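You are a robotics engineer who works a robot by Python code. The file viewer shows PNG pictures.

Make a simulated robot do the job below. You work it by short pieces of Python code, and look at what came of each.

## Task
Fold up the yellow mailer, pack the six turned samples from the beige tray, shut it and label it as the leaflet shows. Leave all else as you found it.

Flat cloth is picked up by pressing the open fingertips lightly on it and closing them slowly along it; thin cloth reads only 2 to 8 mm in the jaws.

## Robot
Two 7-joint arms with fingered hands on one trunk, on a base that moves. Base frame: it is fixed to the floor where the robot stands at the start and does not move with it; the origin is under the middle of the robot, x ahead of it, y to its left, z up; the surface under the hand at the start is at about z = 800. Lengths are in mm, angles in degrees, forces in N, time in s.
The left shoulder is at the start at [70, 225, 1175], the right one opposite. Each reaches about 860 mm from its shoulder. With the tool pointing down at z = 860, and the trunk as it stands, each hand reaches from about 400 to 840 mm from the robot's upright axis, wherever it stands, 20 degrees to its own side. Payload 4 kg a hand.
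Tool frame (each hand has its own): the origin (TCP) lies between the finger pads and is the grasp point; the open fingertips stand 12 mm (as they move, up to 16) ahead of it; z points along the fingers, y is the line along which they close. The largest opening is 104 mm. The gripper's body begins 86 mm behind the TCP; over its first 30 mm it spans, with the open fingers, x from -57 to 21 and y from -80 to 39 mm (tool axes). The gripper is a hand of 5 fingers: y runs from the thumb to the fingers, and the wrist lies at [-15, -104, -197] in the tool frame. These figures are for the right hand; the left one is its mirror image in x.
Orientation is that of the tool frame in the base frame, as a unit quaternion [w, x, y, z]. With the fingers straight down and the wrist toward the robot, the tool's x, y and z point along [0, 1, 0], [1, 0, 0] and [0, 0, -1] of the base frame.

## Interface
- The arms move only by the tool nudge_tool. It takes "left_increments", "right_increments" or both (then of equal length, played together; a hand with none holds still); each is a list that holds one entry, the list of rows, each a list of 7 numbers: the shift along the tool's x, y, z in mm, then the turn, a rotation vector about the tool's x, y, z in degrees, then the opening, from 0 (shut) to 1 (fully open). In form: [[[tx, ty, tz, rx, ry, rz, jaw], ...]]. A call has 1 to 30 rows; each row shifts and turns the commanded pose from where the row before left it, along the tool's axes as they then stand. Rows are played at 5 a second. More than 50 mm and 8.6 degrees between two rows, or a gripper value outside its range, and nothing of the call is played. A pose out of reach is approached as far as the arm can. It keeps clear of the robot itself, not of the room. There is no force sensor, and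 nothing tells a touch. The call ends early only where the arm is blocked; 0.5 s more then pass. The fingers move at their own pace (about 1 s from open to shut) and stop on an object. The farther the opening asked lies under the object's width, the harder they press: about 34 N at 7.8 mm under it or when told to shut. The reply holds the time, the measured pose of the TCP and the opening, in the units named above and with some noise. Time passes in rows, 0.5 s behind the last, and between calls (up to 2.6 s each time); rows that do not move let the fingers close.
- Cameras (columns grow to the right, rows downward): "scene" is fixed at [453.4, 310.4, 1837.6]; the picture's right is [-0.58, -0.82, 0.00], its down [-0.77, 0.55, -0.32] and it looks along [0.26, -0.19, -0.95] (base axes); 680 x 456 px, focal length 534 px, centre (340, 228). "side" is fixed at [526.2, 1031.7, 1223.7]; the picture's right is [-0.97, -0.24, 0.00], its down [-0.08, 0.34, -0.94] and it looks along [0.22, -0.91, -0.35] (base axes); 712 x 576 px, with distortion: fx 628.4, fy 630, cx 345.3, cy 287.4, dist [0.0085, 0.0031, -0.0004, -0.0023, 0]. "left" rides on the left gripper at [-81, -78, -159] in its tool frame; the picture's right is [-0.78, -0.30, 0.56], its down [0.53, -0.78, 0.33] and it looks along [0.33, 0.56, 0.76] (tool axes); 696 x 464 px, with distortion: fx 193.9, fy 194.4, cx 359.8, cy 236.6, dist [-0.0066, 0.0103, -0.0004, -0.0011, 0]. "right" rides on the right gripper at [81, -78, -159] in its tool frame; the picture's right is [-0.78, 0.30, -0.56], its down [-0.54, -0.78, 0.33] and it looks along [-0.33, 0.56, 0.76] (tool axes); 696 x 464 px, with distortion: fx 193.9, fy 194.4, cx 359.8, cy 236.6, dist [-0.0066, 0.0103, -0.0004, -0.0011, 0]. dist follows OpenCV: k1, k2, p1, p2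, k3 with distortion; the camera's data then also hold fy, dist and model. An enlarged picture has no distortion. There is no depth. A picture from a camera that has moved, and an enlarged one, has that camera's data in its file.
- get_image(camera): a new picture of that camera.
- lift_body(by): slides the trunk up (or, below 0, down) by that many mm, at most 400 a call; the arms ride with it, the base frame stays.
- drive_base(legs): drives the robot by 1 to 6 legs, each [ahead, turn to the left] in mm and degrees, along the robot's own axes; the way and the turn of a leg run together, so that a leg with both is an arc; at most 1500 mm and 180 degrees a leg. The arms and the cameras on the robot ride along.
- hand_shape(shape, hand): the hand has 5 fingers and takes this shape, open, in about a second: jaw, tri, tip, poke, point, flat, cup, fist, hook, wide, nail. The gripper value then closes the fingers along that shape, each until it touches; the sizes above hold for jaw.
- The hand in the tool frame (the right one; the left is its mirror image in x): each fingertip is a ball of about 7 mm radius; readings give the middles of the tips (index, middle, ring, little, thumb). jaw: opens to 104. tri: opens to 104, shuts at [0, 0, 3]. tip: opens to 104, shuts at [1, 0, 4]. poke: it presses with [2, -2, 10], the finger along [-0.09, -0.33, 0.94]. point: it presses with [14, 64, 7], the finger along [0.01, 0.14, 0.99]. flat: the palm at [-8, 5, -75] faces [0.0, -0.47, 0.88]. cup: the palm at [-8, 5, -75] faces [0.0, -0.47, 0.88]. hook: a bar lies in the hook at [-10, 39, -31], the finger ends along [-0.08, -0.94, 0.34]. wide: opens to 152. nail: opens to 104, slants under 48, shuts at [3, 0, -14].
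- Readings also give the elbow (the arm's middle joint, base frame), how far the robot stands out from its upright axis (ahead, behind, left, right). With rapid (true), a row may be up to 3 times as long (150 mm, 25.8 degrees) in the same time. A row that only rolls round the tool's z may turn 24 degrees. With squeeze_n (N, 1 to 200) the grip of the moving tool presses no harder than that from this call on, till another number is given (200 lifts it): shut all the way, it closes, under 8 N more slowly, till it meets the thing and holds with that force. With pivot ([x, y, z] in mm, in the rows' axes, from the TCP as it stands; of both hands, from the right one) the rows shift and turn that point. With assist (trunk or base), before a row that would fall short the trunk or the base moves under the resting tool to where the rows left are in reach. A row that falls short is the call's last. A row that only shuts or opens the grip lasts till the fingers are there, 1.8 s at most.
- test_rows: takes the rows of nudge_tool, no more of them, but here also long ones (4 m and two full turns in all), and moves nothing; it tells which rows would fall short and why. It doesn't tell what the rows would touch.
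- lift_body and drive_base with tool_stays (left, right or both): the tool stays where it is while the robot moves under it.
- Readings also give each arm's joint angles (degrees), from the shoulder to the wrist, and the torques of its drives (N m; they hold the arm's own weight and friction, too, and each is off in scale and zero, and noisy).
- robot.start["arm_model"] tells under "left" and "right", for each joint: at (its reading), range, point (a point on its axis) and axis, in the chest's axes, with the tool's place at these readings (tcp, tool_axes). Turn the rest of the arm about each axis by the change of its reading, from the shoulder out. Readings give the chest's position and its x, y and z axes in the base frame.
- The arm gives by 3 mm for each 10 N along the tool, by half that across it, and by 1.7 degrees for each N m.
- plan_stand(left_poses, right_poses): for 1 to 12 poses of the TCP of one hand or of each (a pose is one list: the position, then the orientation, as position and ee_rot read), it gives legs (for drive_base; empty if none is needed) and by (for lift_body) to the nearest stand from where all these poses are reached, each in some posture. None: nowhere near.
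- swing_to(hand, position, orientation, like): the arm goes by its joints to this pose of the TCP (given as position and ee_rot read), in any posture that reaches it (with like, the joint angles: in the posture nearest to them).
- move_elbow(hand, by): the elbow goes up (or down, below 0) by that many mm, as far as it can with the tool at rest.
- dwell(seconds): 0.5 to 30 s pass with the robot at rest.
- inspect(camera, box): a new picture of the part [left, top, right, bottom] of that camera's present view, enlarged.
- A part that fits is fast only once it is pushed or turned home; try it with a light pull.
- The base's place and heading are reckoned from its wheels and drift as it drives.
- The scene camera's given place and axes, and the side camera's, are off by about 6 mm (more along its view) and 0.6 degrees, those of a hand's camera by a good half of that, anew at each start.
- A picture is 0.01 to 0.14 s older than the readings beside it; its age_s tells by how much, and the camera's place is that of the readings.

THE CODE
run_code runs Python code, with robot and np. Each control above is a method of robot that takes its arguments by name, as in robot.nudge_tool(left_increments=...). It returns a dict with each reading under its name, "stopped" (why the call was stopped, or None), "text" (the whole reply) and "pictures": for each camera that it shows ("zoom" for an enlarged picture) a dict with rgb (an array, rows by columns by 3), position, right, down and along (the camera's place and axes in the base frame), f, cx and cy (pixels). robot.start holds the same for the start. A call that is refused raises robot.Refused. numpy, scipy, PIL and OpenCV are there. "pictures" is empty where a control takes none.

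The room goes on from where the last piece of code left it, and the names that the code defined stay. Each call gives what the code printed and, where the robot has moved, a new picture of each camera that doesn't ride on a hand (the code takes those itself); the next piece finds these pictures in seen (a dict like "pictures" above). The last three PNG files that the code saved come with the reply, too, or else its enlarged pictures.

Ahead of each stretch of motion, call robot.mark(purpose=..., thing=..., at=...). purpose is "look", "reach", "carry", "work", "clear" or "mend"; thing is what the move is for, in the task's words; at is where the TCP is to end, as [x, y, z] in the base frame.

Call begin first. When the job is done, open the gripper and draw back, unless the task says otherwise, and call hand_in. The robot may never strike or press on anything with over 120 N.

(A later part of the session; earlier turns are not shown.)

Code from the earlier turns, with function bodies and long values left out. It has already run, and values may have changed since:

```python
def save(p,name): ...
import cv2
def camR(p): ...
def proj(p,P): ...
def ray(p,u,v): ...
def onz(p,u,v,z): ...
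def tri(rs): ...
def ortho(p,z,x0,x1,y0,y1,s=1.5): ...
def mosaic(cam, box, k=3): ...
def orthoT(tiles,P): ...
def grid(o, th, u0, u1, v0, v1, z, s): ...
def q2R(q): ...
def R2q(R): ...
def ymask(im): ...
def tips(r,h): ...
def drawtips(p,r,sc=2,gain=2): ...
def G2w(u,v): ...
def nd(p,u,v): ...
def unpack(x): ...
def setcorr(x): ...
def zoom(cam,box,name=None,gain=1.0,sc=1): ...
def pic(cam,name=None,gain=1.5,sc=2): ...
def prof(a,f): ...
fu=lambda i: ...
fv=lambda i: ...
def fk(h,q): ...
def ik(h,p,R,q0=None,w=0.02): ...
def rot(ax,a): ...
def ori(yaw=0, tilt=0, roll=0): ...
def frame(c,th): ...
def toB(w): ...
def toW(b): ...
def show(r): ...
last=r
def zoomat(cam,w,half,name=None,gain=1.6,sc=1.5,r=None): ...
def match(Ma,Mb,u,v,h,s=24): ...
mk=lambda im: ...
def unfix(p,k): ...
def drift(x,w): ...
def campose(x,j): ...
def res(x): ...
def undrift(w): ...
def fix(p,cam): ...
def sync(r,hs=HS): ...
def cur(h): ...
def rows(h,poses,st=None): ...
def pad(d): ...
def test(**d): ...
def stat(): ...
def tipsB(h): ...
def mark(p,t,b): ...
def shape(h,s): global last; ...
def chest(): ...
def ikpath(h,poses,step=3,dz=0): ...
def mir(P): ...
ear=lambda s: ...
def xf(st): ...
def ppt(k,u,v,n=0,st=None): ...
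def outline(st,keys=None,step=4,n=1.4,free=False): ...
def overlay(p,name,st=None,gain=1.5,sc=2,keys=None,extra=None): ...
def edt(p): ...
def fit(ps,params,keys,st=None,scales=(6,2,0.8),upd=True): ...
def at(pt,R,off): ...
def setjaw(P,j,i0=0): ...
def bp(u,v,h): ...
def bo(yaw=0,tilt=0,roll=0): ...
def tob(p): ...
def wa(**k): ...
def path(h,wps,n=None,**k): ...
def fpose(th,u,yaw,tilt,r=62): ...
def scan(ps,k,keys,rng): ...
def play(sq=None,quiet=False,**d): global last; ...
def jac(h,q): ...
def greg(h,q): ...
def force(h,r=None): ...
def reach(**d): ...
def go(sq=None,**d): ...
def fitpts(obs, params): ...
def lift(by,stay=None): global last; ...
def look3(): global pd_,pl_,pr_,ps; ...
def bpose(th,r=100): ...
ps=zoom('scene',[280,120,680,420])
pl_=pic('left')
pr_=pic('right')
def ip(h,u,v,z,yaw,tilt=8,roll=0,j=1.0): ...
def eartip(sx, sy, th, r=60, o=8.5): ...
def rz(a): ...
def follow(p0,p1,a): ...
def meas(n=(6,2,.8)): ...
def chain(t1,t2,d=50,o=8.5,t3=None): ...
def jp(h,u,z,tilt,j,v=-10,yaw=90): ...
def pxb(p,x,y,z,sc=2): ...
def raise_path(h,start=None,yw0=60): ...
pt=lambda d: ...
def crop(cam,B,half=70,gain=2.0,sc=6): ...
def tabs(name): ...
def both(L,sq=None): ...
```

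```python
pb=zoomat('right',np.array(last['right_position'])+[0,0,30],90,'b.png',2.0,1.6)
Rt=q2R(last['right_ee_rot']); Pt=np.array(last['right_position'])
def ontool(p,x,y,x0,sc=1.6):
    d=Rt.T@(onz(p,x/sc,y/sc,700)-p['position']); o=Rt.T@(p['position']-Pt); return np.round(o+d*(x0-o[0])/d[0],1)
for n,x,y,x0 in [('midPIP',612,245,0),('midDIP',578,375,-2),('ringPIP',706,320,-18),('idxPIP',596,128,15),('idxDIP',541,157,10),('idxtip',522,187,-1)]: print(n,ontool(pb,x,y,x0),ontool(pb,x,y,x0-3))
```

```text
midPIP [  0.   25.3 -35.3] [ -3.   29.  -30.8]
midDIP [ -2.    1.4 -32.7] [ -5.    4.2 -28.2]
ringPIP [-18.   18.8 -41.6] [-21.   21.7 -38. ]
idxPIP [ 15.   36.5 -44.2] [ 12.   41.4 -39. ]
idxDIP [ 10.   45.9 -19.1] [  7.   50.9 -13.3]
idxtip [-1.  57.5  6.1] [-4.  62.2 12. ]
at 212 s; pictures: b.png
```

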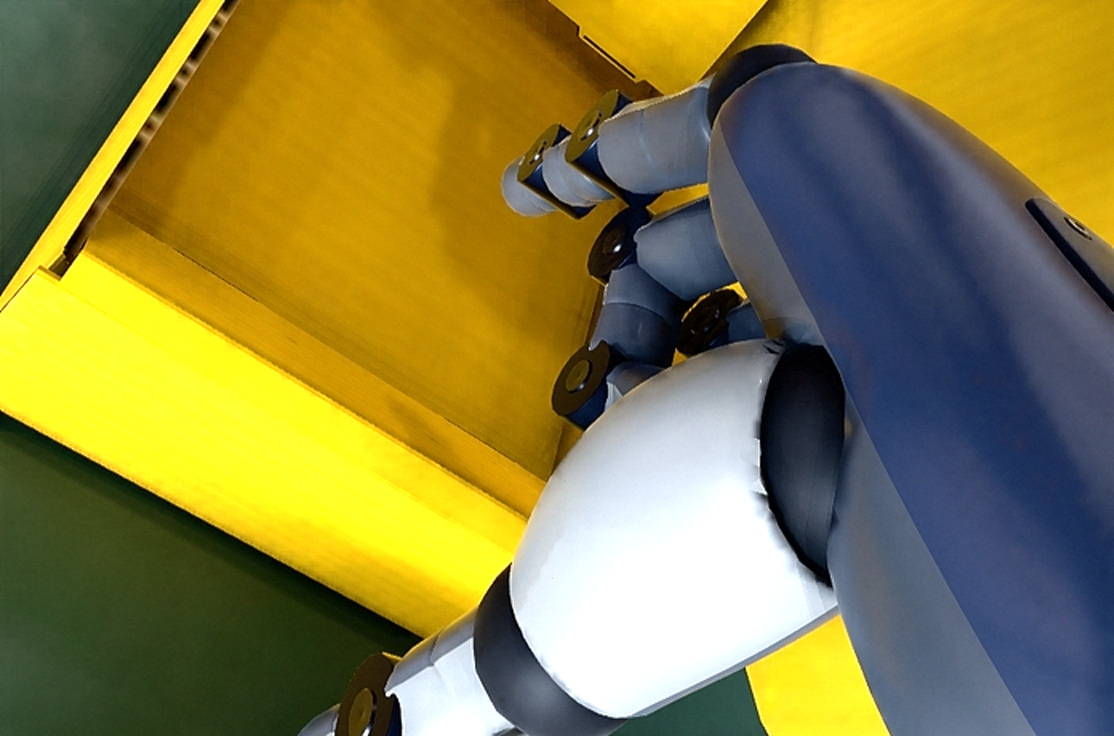

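```python
shape('left','tip')
mark('mend','tops of both side walls',bp(126,-9,58))
both([(126,94,2,.35),(126,80,0,.35),(126,68,-2,.35),(126,64,-2,.35),(126,64,-2,0)],24)
both([(126,60,-2,0),(126,55,-2,0),(126,53,-2,0)],24)
T5=tabs('a.png')
zoomat('side',toW(bp(0,0,60)),160,'c.png',2.0,1.6)
zoomat('right',np.array(last['right_position'])+[0,0,30],90,'b.png',2.0,1.6)
```

```text
t 219.6 chest z 1222.6
left [-48.4   1.6  65.3] err [ 3.1 -0.1  2.3] rot [-0.2 -0.1  0.2] w 11.4 q [  85   32 -112  100   97  -34  -26] elb [-391. -153.  390.]
   tips [[-1.8, 10.2, 3.3], [7.9, -3.0, -54.5], [25.0, -5.5, -62.2], [36.1, -7.3, -67.1], [-1.4, -9.1, 0.5]]
right [195.8  58.1  62.7] err [-1.1  1.1 -0.3] rot [0.1 0.3 0.1] w 9.0 q [ 40  47 -44  90  91 -81 -69] elb [ 460. -164.  254.]
   tips [[2.8, 9.4, 2.5], [-8.2, -3.1, -56.2], [-24.3, -5.3, -63.4], [-36.6, -6.8, -68.1], [1.3, -8.6, 1.2]]
[ 0.4 -0.1  2.1] [0.2 0.6 0.9]
left [[-114.4, -9.2, 61.7], [-125.5, 0.8, 119.8], [-129.0, 29.1, 132.5], [-133.6, -8.6, 65.1]]
right [[116.9, -10.7, 59.9], [127.5, 0.4, 119.0], [130.3, 28.8, 131.1], [134.9, -8.8, 61.8]]
t 220.7 chest z 1223.8
left [-48.1   1.   63.4] err [ 3.4 -0.7 11.4] rot [ 0.5 -0.2  0.3] w 9.2 q [  84   32 -112  100   96  -33  -25] elb [-387. -154.  392.]
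   tips [[-0.4, 9.0, 2.4], [8.0, -2.2, -57.4], [25.2, -5.3, -64.1], [36.9, -5.1, -69.9], [-1.4, -9.1, 0.5]]
right [196.1  58.4  60. ] err [-0.8  1.4  8. ] rot [0.3 0.3 0.1] w 9.3 q [ 39  46 -44  89  90 -80 -70] elb [ 456. -166.  250.]
   tips [[0.9, 7.5, 3.1], [-8.2, -2.9, -57.4], [-25.7, -4.5, -64.7], [-37.3, -5.0, -69.7], [1.3, -8.6, 1.2]]
[  1.3  -0.9 -14.5] [-1.5 -0.6 -7.9]
left [[-115.4, -8.5, 60.7], [-124.8, -0.4, 120.9], [-127.0, 28.4, 133.7], [-133.5, -9.3, 63.2]]
right [[119.2, -8.5, 56.7], [127.5, 0.4, 117.5], [128.6, 29.4, 130.1], [135.2, -8.6, 59.1]]
at 221 s; pictures: scene, side, a.png, c.png, b.png
```

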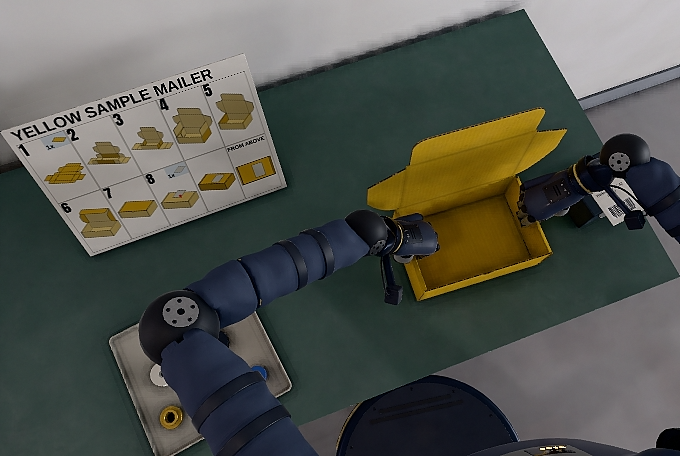

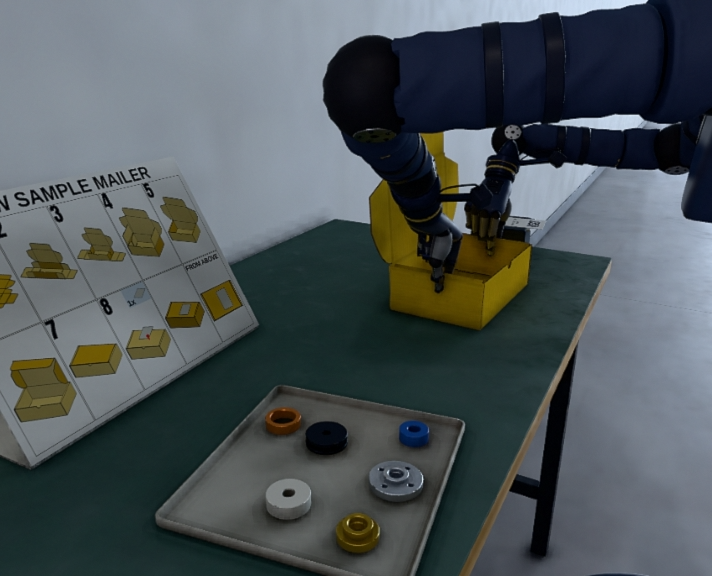

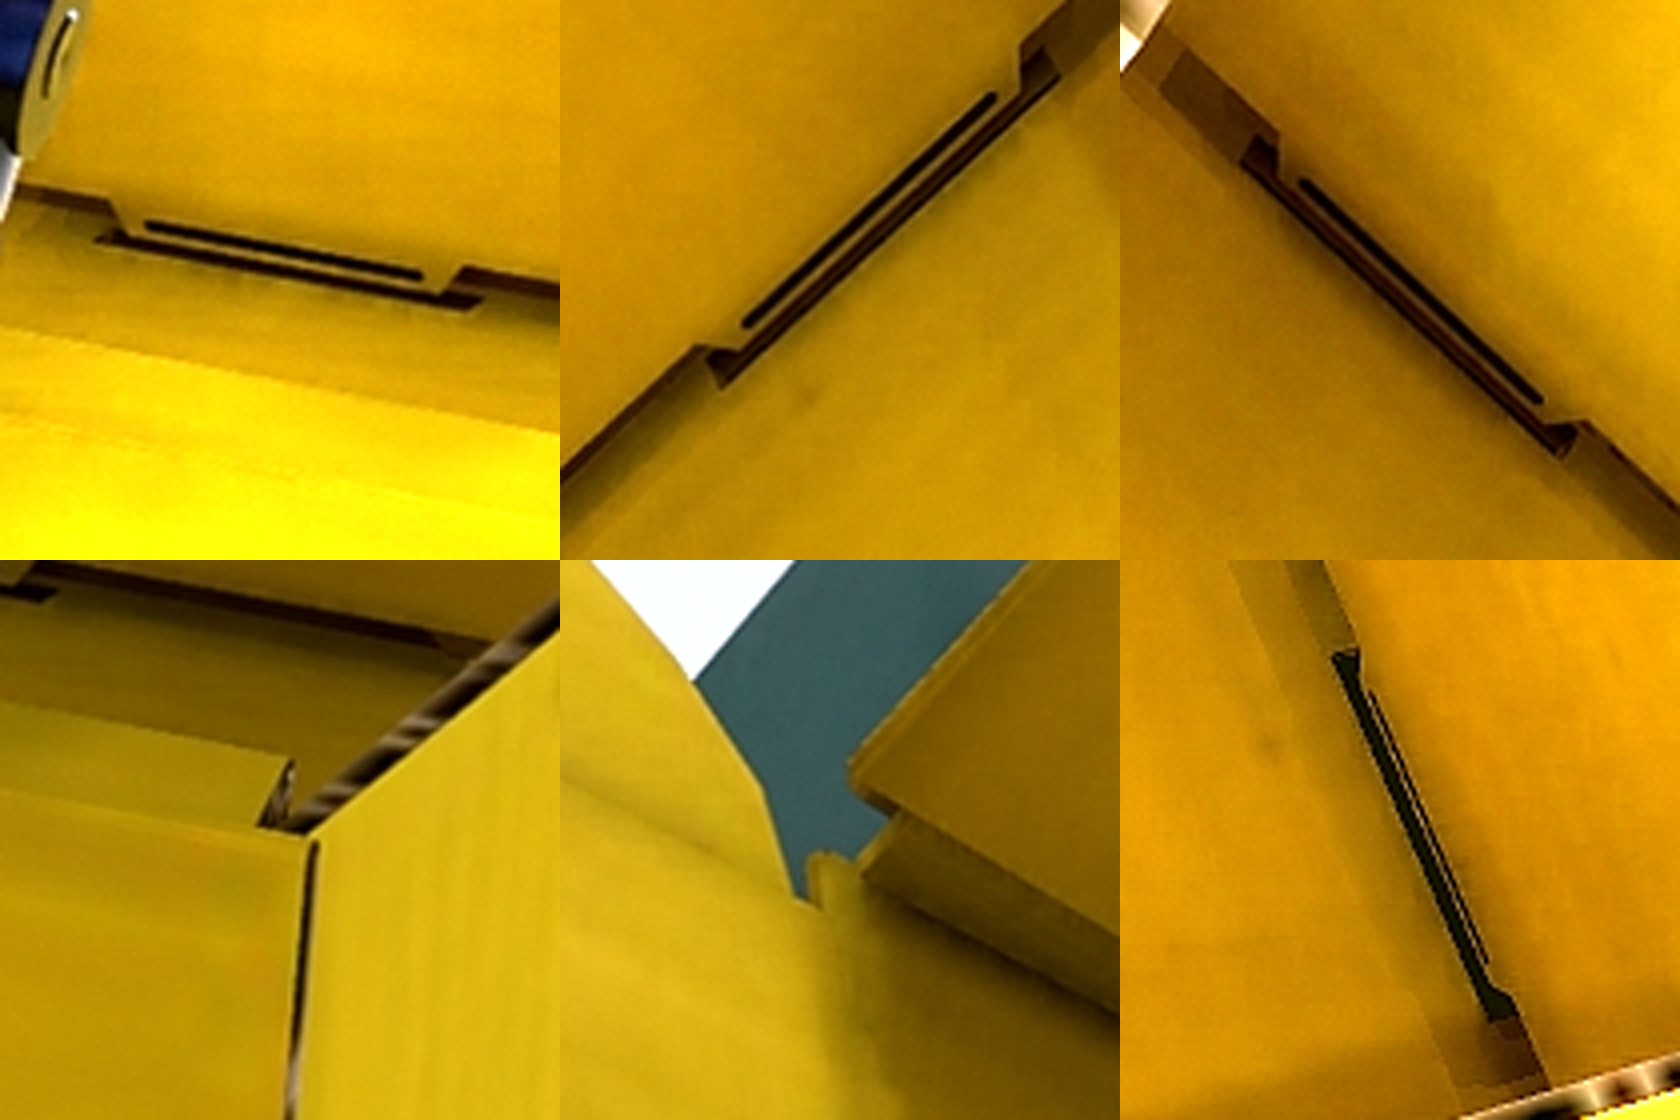

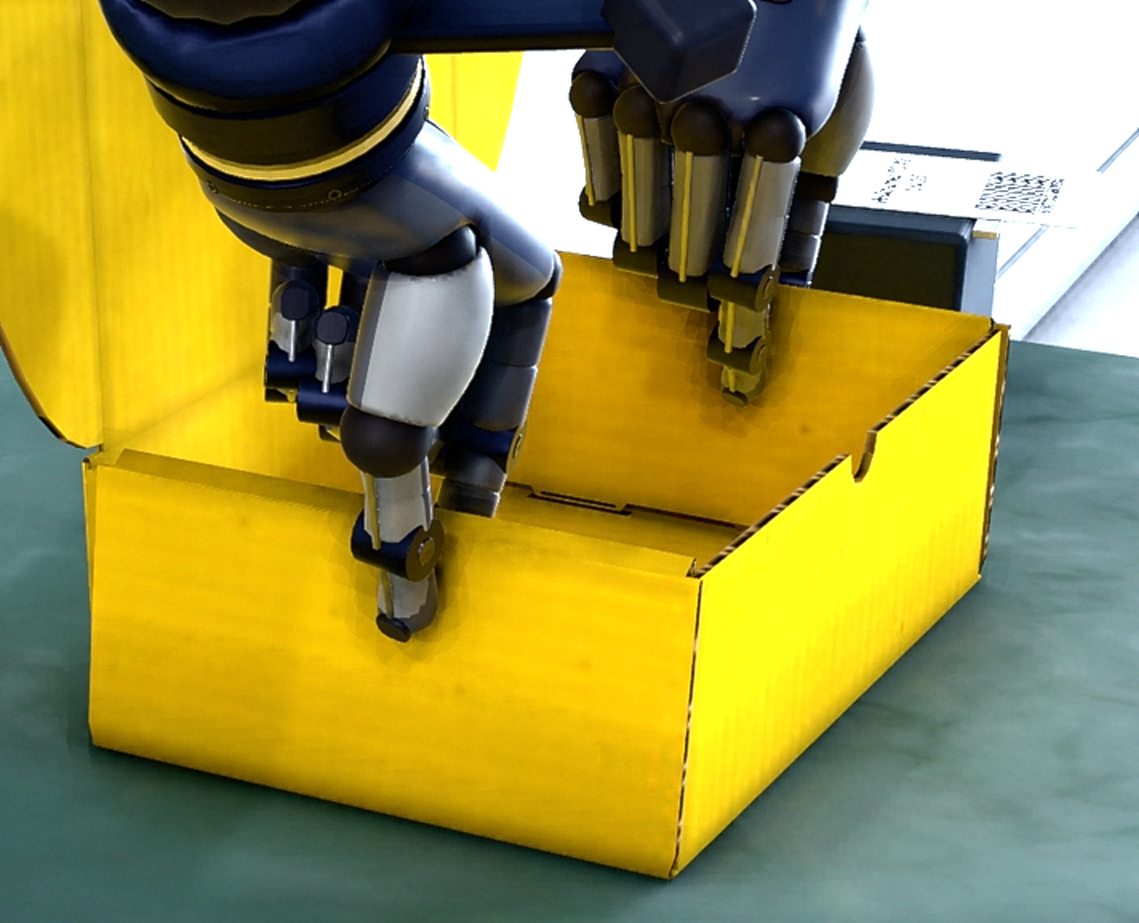

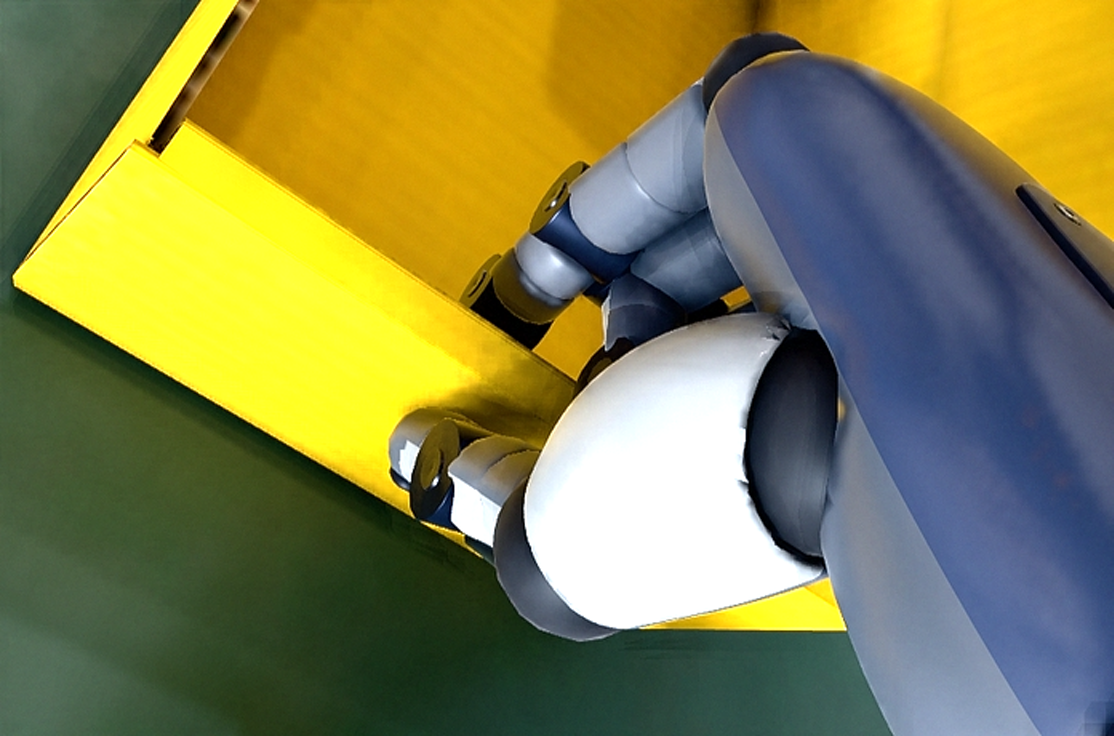

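```python
both([(126.5,50,-1,0),(127,44,0,0),(127,38,0,0),(127,34,0,0)],12)
T6=tabs('a.png')
zoomat('side',toW(bp(0,0,60)),160,'c.png',2.0,1.6)
```

```text
t 222.0 chest z 1224.4
left [-46.6  -0.9  51.1] err [ 5.9 -2.4 18.1] rot [ 1.2 -0.4  0.3] w 10.1 q [  82   32 -111   98   96  -31  -28] elb [-391. -155.  375.]
   tips [[-2.3, 8.0, 3.5], [8.6, -1.4, -60.6], [24.7, -3.9, -65.3], [36.9, -5.1, -69.9], [-0.8, -10.4, 2.1]]
right [193.9  58.3  50.4] err [-4.   1.1 17.4] rot [ 1.1  0.4 -0.1] w 11.4 q [ 38  46 -43  87  92 -79 -73] elb [ 455. -165.  246.]
   tips [[1.8, 6.7, 2.7], [-7.6, -0.4, -60.8], [-25.6, -3.9, -65.9], [-37.3, -5.0, -69.7], [0.4, -11.8, 2.3]]
[ -2.3   0.1 -27.7] [  0.8  -1.3 -27.8]
left [[-115.3, -12.5, 47.6], [-125.3, -2.6, 111.8], [-128.8, 25.5, 121.6], [-133.7, -10.8, 48.9]]
right [[117.7, -8.9, 47.7], [124.9, -0.6, 111.3], [129.1, 28.9, 120.8], [136.2, -7.2, 48.1]]
at 222 s; pictures: scene, side, a.png, c.png
```

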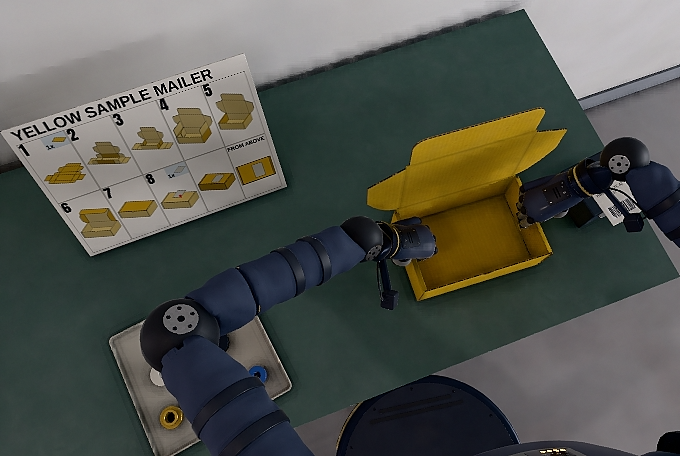

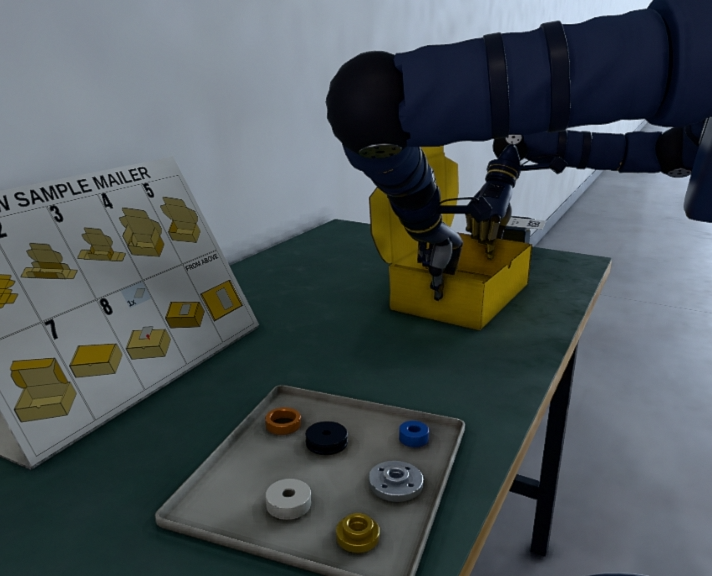

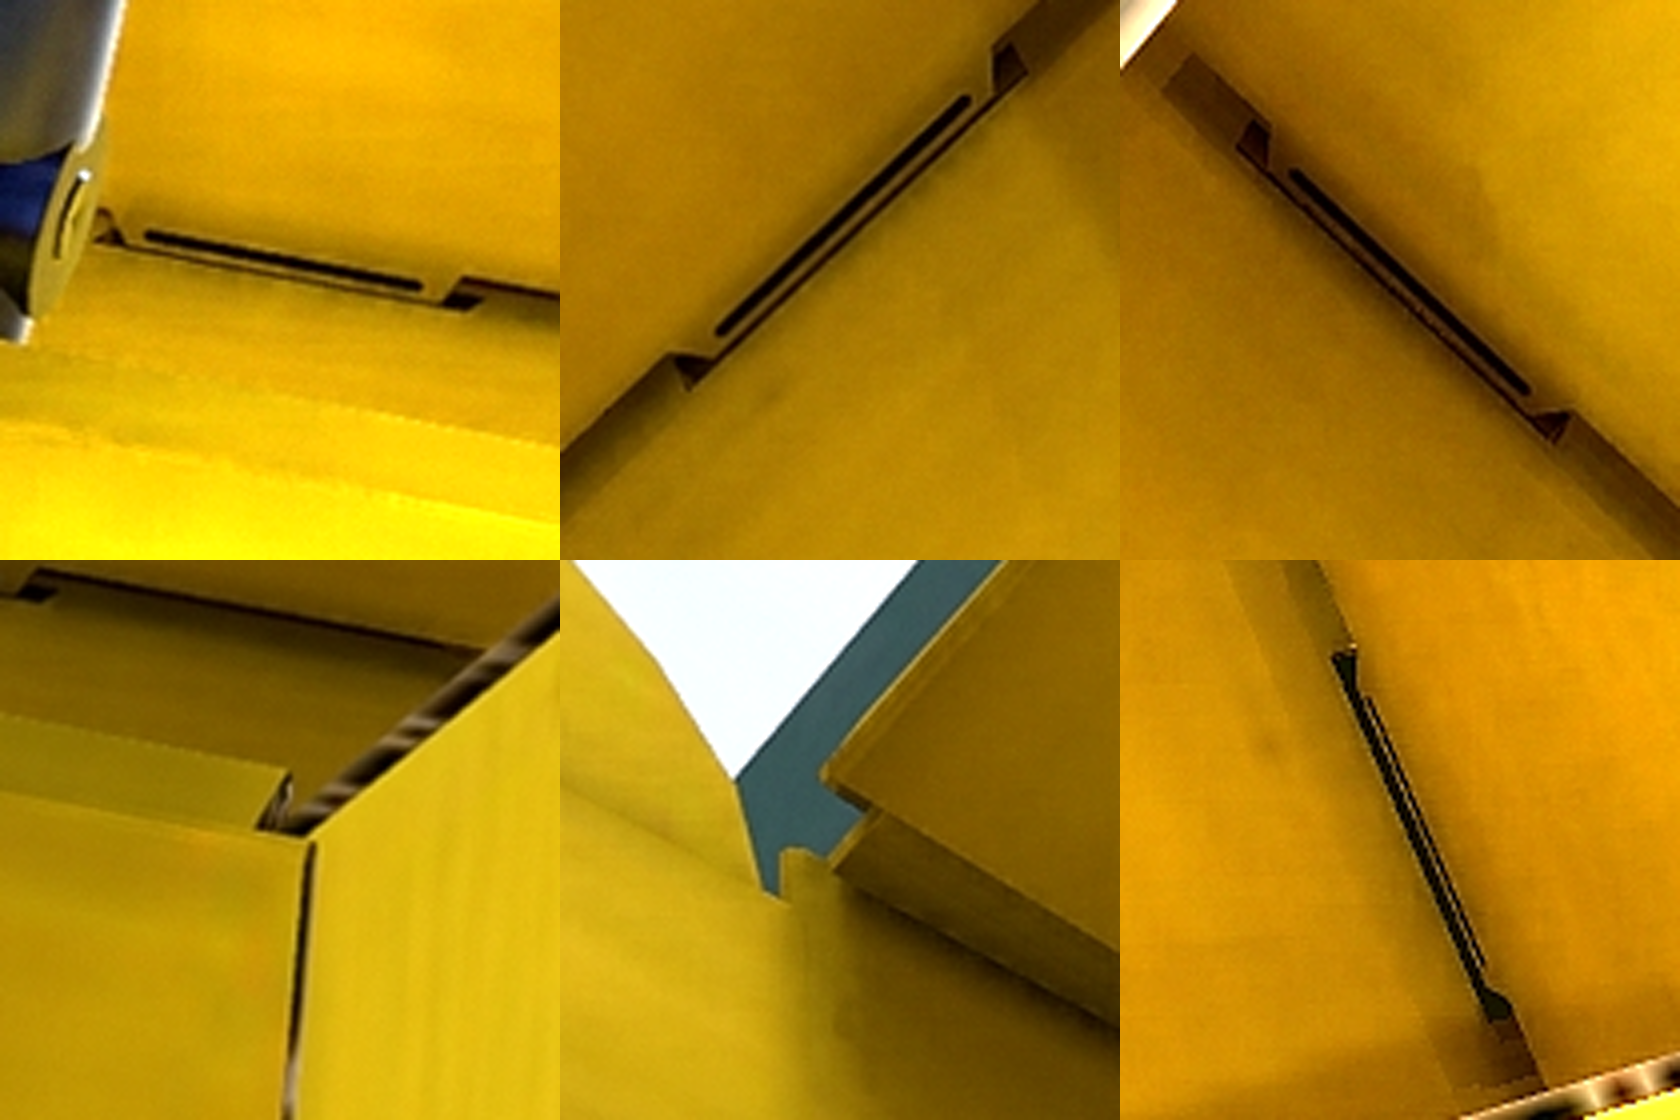

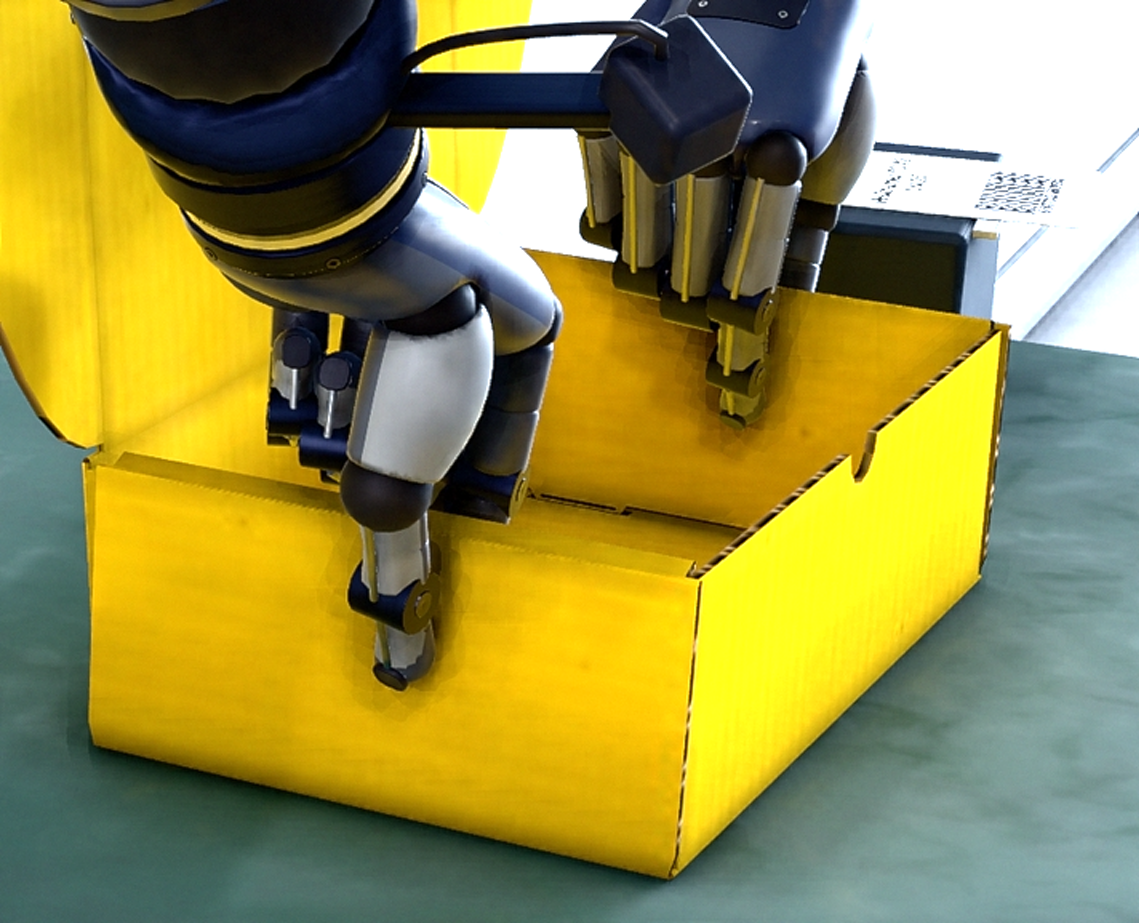

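```python
both([(127.5,29,-1,0),(128,24,-2,0),(128.5,19,-2,0),(128.5,16,-2,0)],10)
T7=tabs('a.png')
zoomat('side',toW(bp(0,0,60)),160,'c.png',2.0,1.6)
```

```text
t 223.3 chest z 1227.1
left [-43.4   1.   46.3] err [10.6 -0.2 31.3] rot [ 1.9 -0.2  0.3] w 8.1 q [  82   30 -113   97   94  -30  -26] elb [-383. -147.  380.]
   tips [[-2.2, 5.8, 3.0], [8.3, -2.5, -64.6], [24.7, -3.9, -65.3], [36.9, -5.1, -69.9], [-0.5, -13.1, 2.8]]
right [192.6  59.1  45.1] err [-6.8  1.6 30.1] rot [2.  0.5 0.2] w 11.7 q [ 38  45 -44  87  89 -78 -73] elb [ 451. -165.  247.]
   tips [[2.5, 5.1, 2.0], [-7.9, -2.9, -63.6], [-25.6, -3.9, -65.9], [-37.3, -5.0, -69.7], [1.4, -14.2, 3.7]]
[ -8.7  -3.4 -45.4] [  6.   -0.8 -47.5]
left [[-114.1, -11.2, 43.1], [-120.6, -2.8, 111.2], [-122.8, 25.6, 117.5], [-132.9, -9.3, 43.8]]
right [[118.3, -8.5, 42.8], [123.8, -0.3, 109.0], [125.1, 28.9, 116.2], [137.6, -6.9, 41.8]]
at 223 s; pictures: scene, side, a.png, c.png
```

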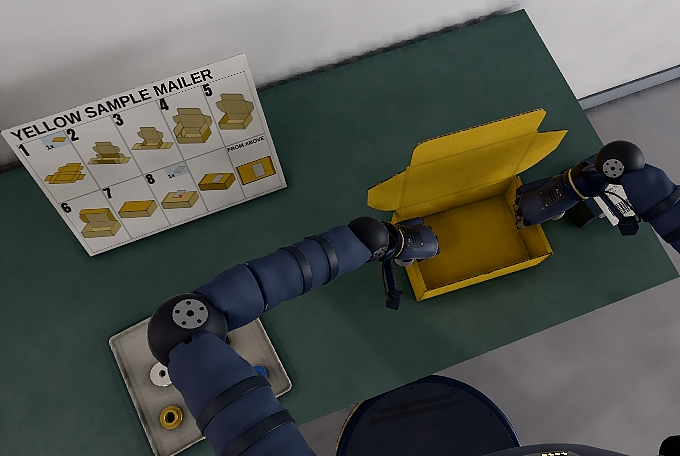

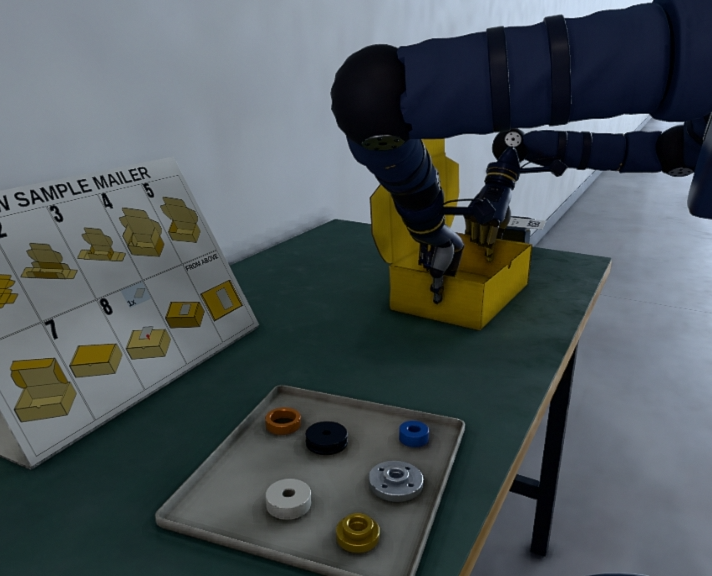

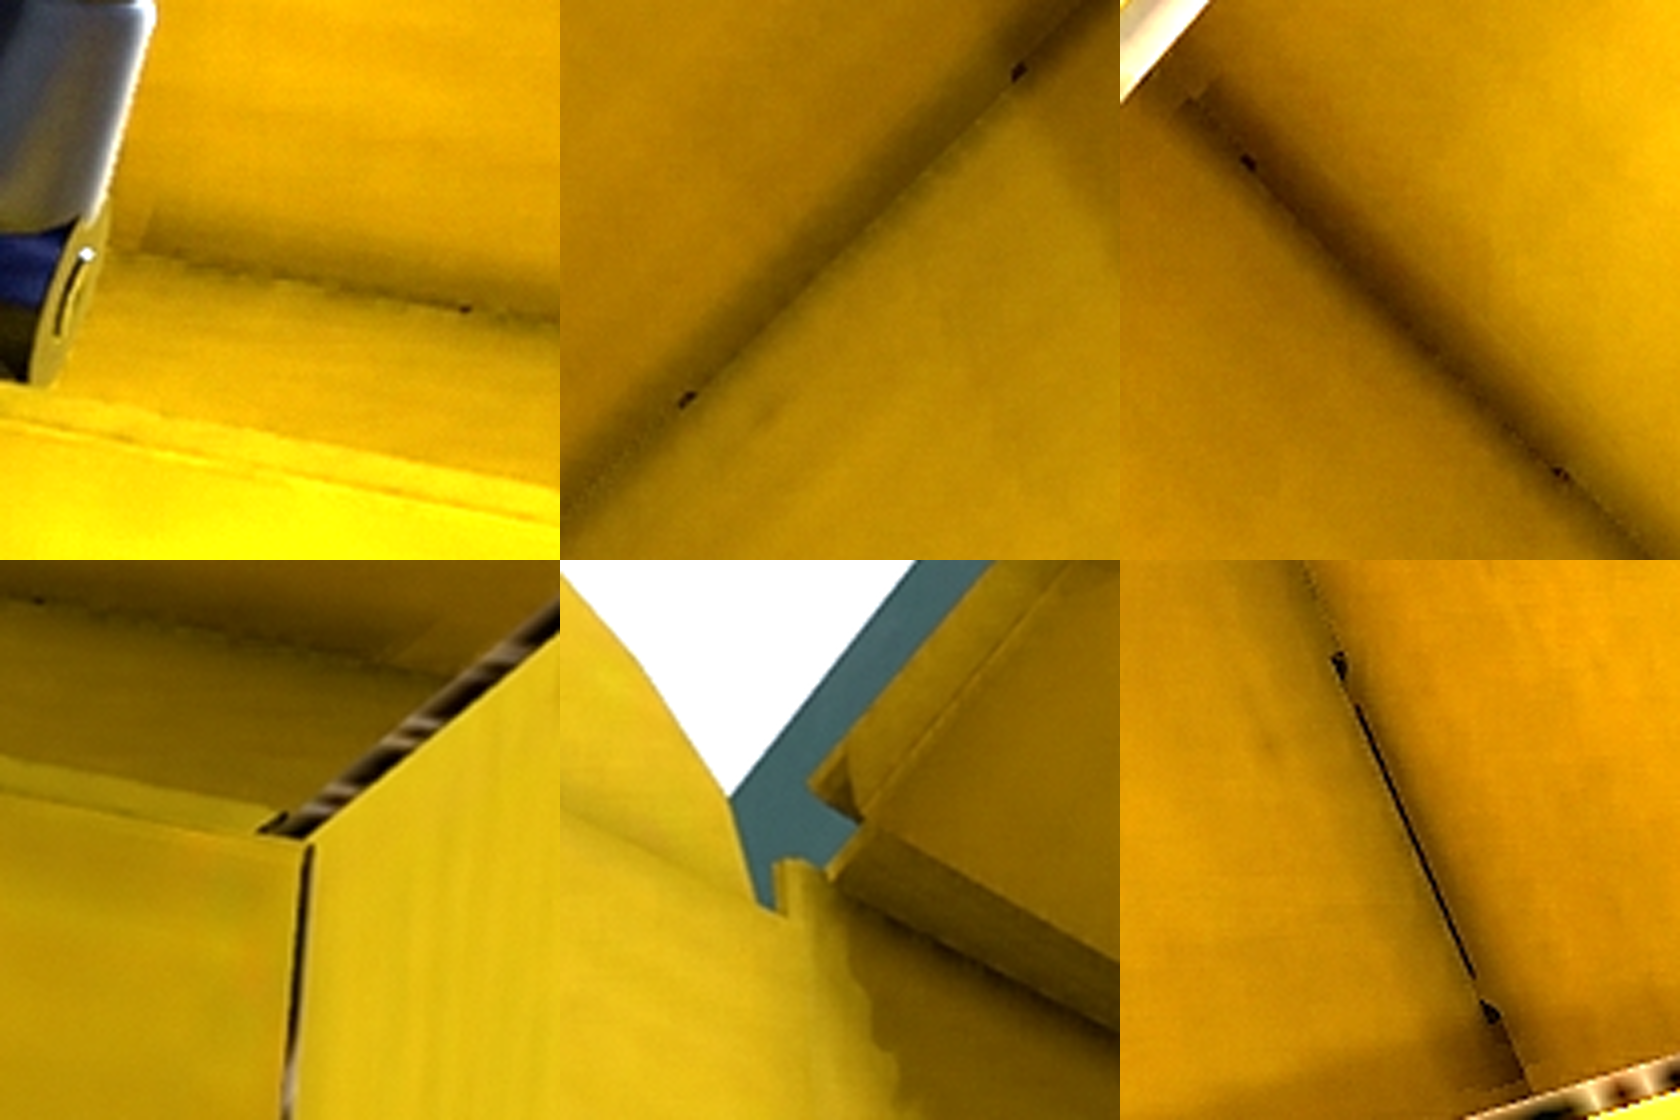

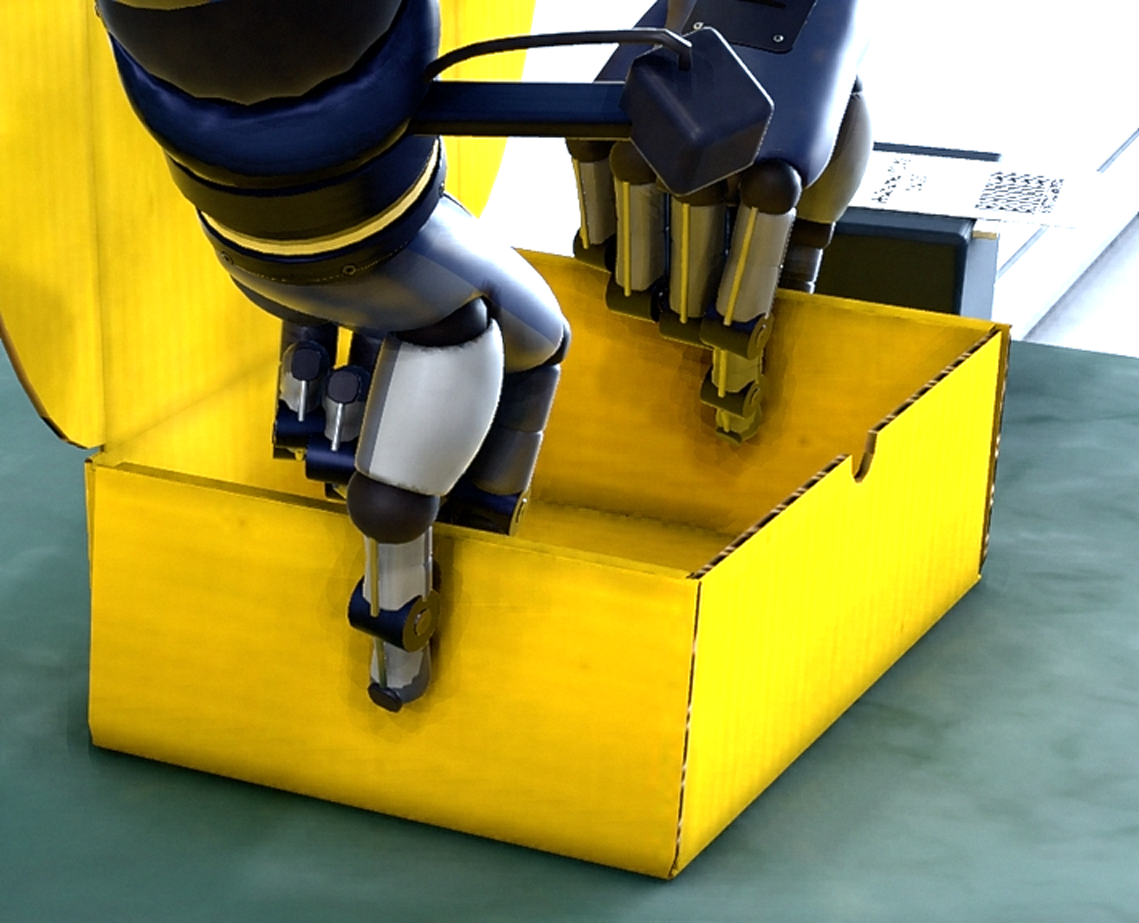

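```python
mark('clear','side walls of the mailer',bp(126,-9,112))
both([(128.5,16,-2,.4)],200)
both([(127.5,30,-1,.4),(126,48,0,.4),(126,75,0,.4),(127,100,0,.4),(128,114,0,.4)])
T8=tabs('a.png')
look3(); Pp=[ps,pl_,pr_]
fit(Pp,['du','dv','yaw'],['base','F','L','Wl','Wr','Sl','Sr'],scales=(3,.8))
fit(Pp,['F'],['F'],scales=(3,0.8)); fit(Pp,['B','L','T','Wl','Wr'],['L','T','Wl','Wr'],scales=(4,0.8))
zoomat('side',toW(bp(0,0,60)),160,'c.png',2.0,1.6)
```

```text
t 225.0 chest z 1228.1
left [-46.8  -0.4  50.4] err [ 7.2 -1.6 35.4] rot [ 3.  -1.2  0.4] w 42.1 q [  82   31 -112   97   94  -30  -26] elb [-388. -151.  380.]
   tips [[-0.3, 28.0, 4.3], [7.5, -4.4, -56.0], [25.3, -7.0, -53.6], [37.0, -8.5, -63.2], [0.6, -28.7, 2.9]]
right [194.5  58.5  50.3] err [-4.9  1.  35.3] rot [2.9 1.6 0. ] w 42.9 q [ 37  46 -44  88  90 -77 -74] elb [ 454. -167.  249.]
   tips [[0.5, 28.3, 4.0], [-8.4, -4.3, -56.3], [-24.2, -6.9, -53.8], [-35.6, -7.9, -61.8], [0.0, -28.6, 3.4]]
[ -0.8  -0.9 -51.4] [ -2.   -2.5 -54.5]
left [[-95.4, -10.0, 46.0], [-127.5, -4.7, 106.7], [-131.3, 24.5, 115.3], [-152.1, -8.7, 47.6]]
right [[96.8, -7.7, 45.7], [128.1, -1.6, 107.1], [131.1, 25.3, 114.1], [153.6, -6.3, 47.5]]
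t 227.1 chest z 1228.3
left [-51.6  -1.9 113.5] err [ 1.9 -3.2  0.5] rot [0.  0.  0.3] w 41.4 q [  88   35 -108  104   99  -36  -25] elb [-408. -162.  412.]
   tips [[-0.3, 28.0, 4.3], [8.8, -3.7, -46.7], [24.2, -8.3, -55.3], [35.9, -8.9, -61.6], [0.6, -28.7, 2.9]]
right [199.1  60.5 111. ] err [ 0.3  3.1 -2. ] rot [0.2 0.1 0.2] w 43.0 q [ 42  48 -41  92  94 -85 -67] elb [ 461. -159.  272.]
   tips [[0.5, 28.3, 4.0], [-9.5, -2.3, -46.6], [-24.1, -6.0, -56.1], [-36.1, -8.8, -62.2], [0.0, -28.6, 3.4]]
[0.4 0.1 1.6] [ 0.2  1.  -0.1]
left [[-100.4, -10.6, 109.2], [-132.0, -1.2, 160.2], [-136.9, 26.0, 175.1], [-157.1, -9.1, 110.6]]
right [[101.7, -7.2, 107.0], [132.1, 3.3, 157.6], [138.1, 30.0, 173.3], [158.6, -5.5, 107.6]]
fit {'du': 73.2, 'dv': 34.1, 'yaw': 12.5} inliers 0.41
fit {'F': 90.5} inliers 0.67
fit {'B': 82.1, 'L': 4.6, 'T': -2.7, 'Wl': 4.4, 'Wr': -1.5} inliers 0.5
at 227 s; pictures: scene, side, a.png, c.png
```

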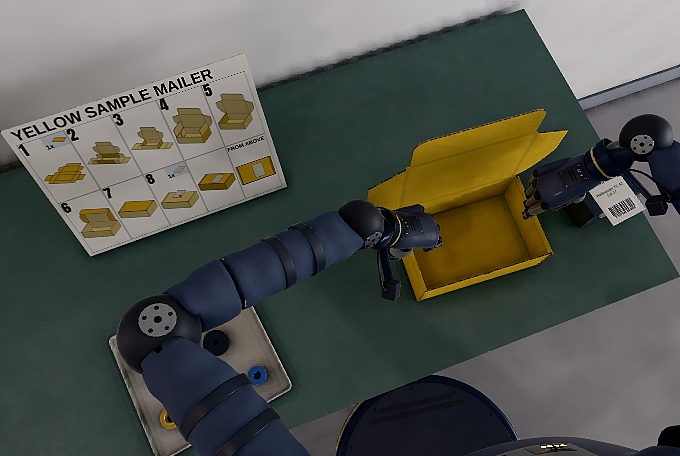

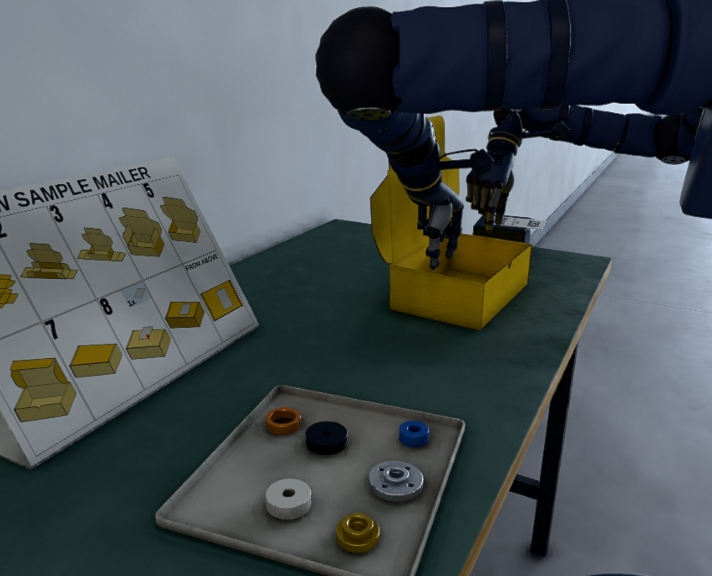

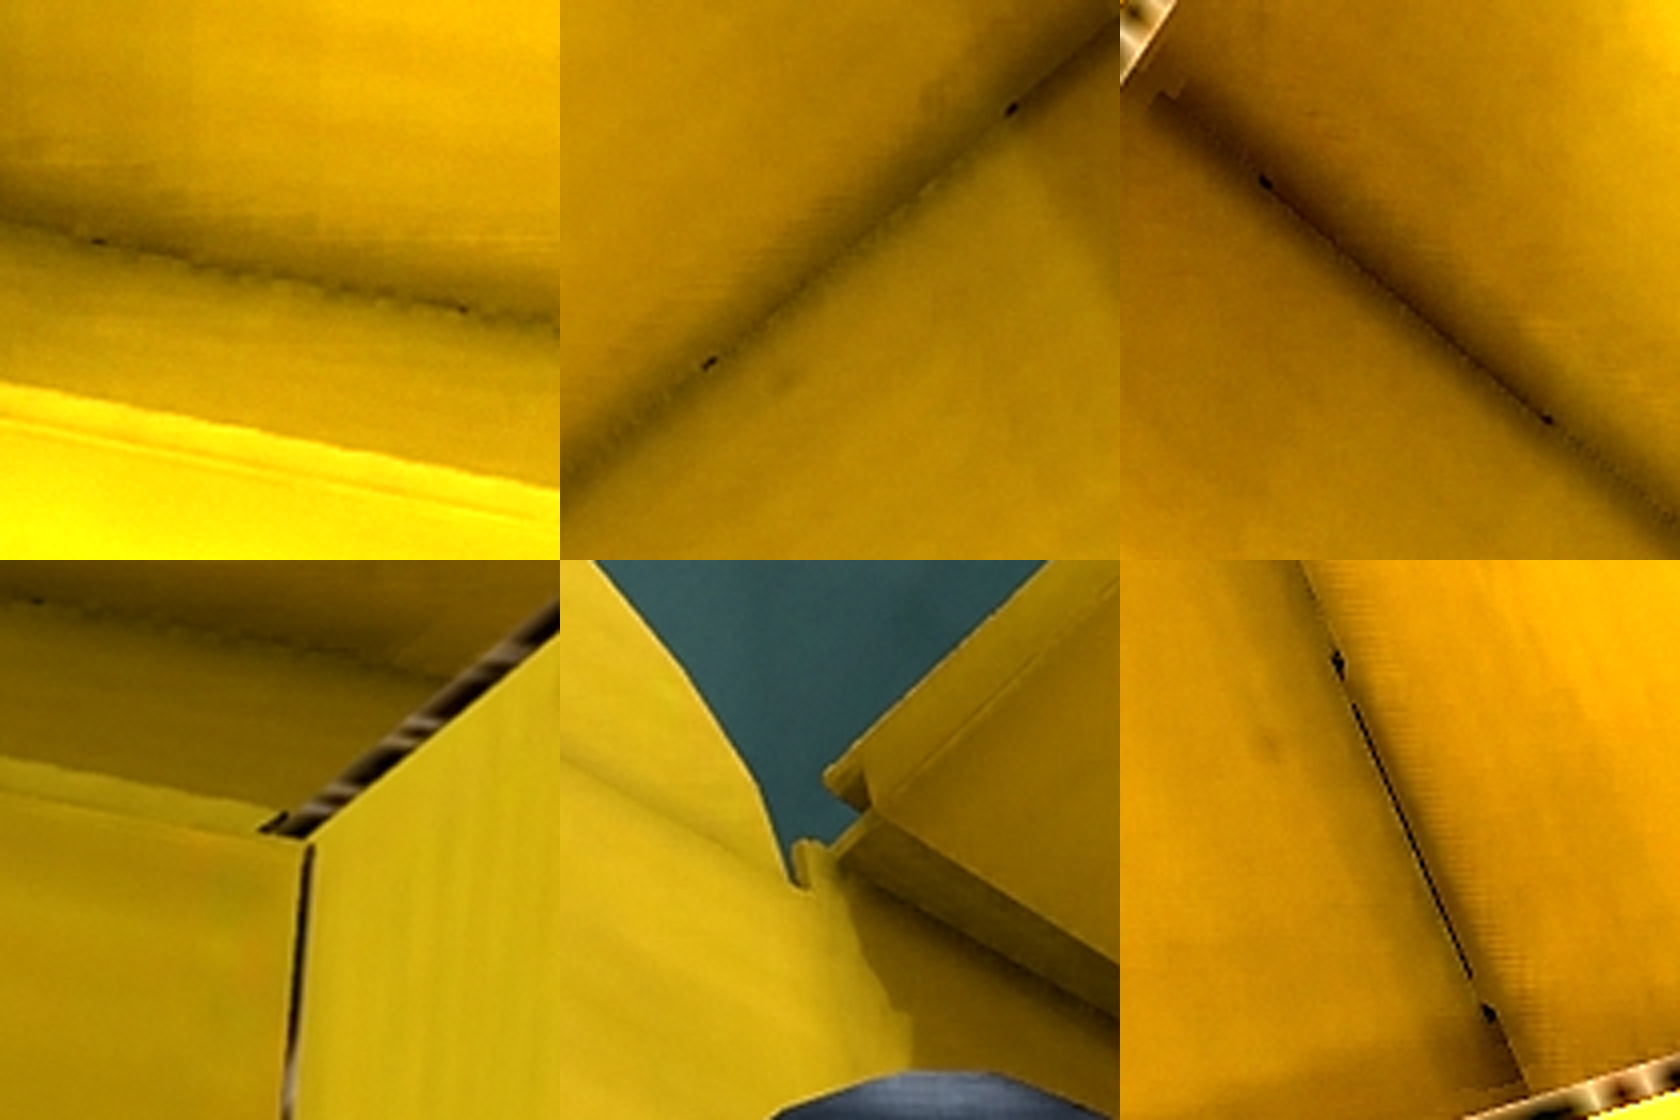

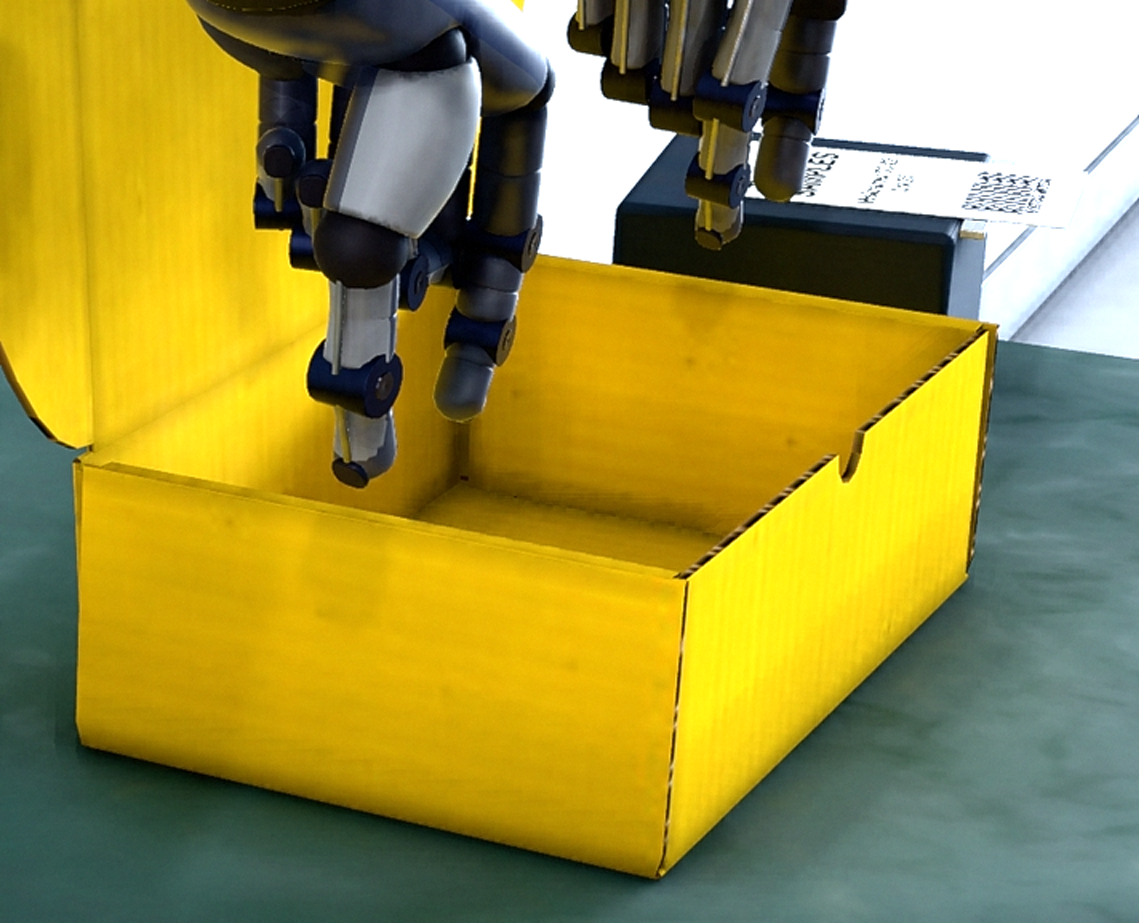

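```python
S0={'orange':(751,411,43),'black':(690,434,49),'blue':(594,402,35),'silver':(601,487,57),'white':(699,545,46),'brass':(623,571,41)}
qs=zoom('side',[240,385,480,570],'a.png',1.7,2)
qc=zoom('scene',[120,280,300,440],'b.png',1.8,2)
ql=pic('left'); save(np.clip(cv2.resize(ql['rgb'],None,fx=2,fy=2)*1.4,0,255).astype(np.uint8),'c.png')
```

```text
at 227 s; pictures: a.png, b.png, c.png
```

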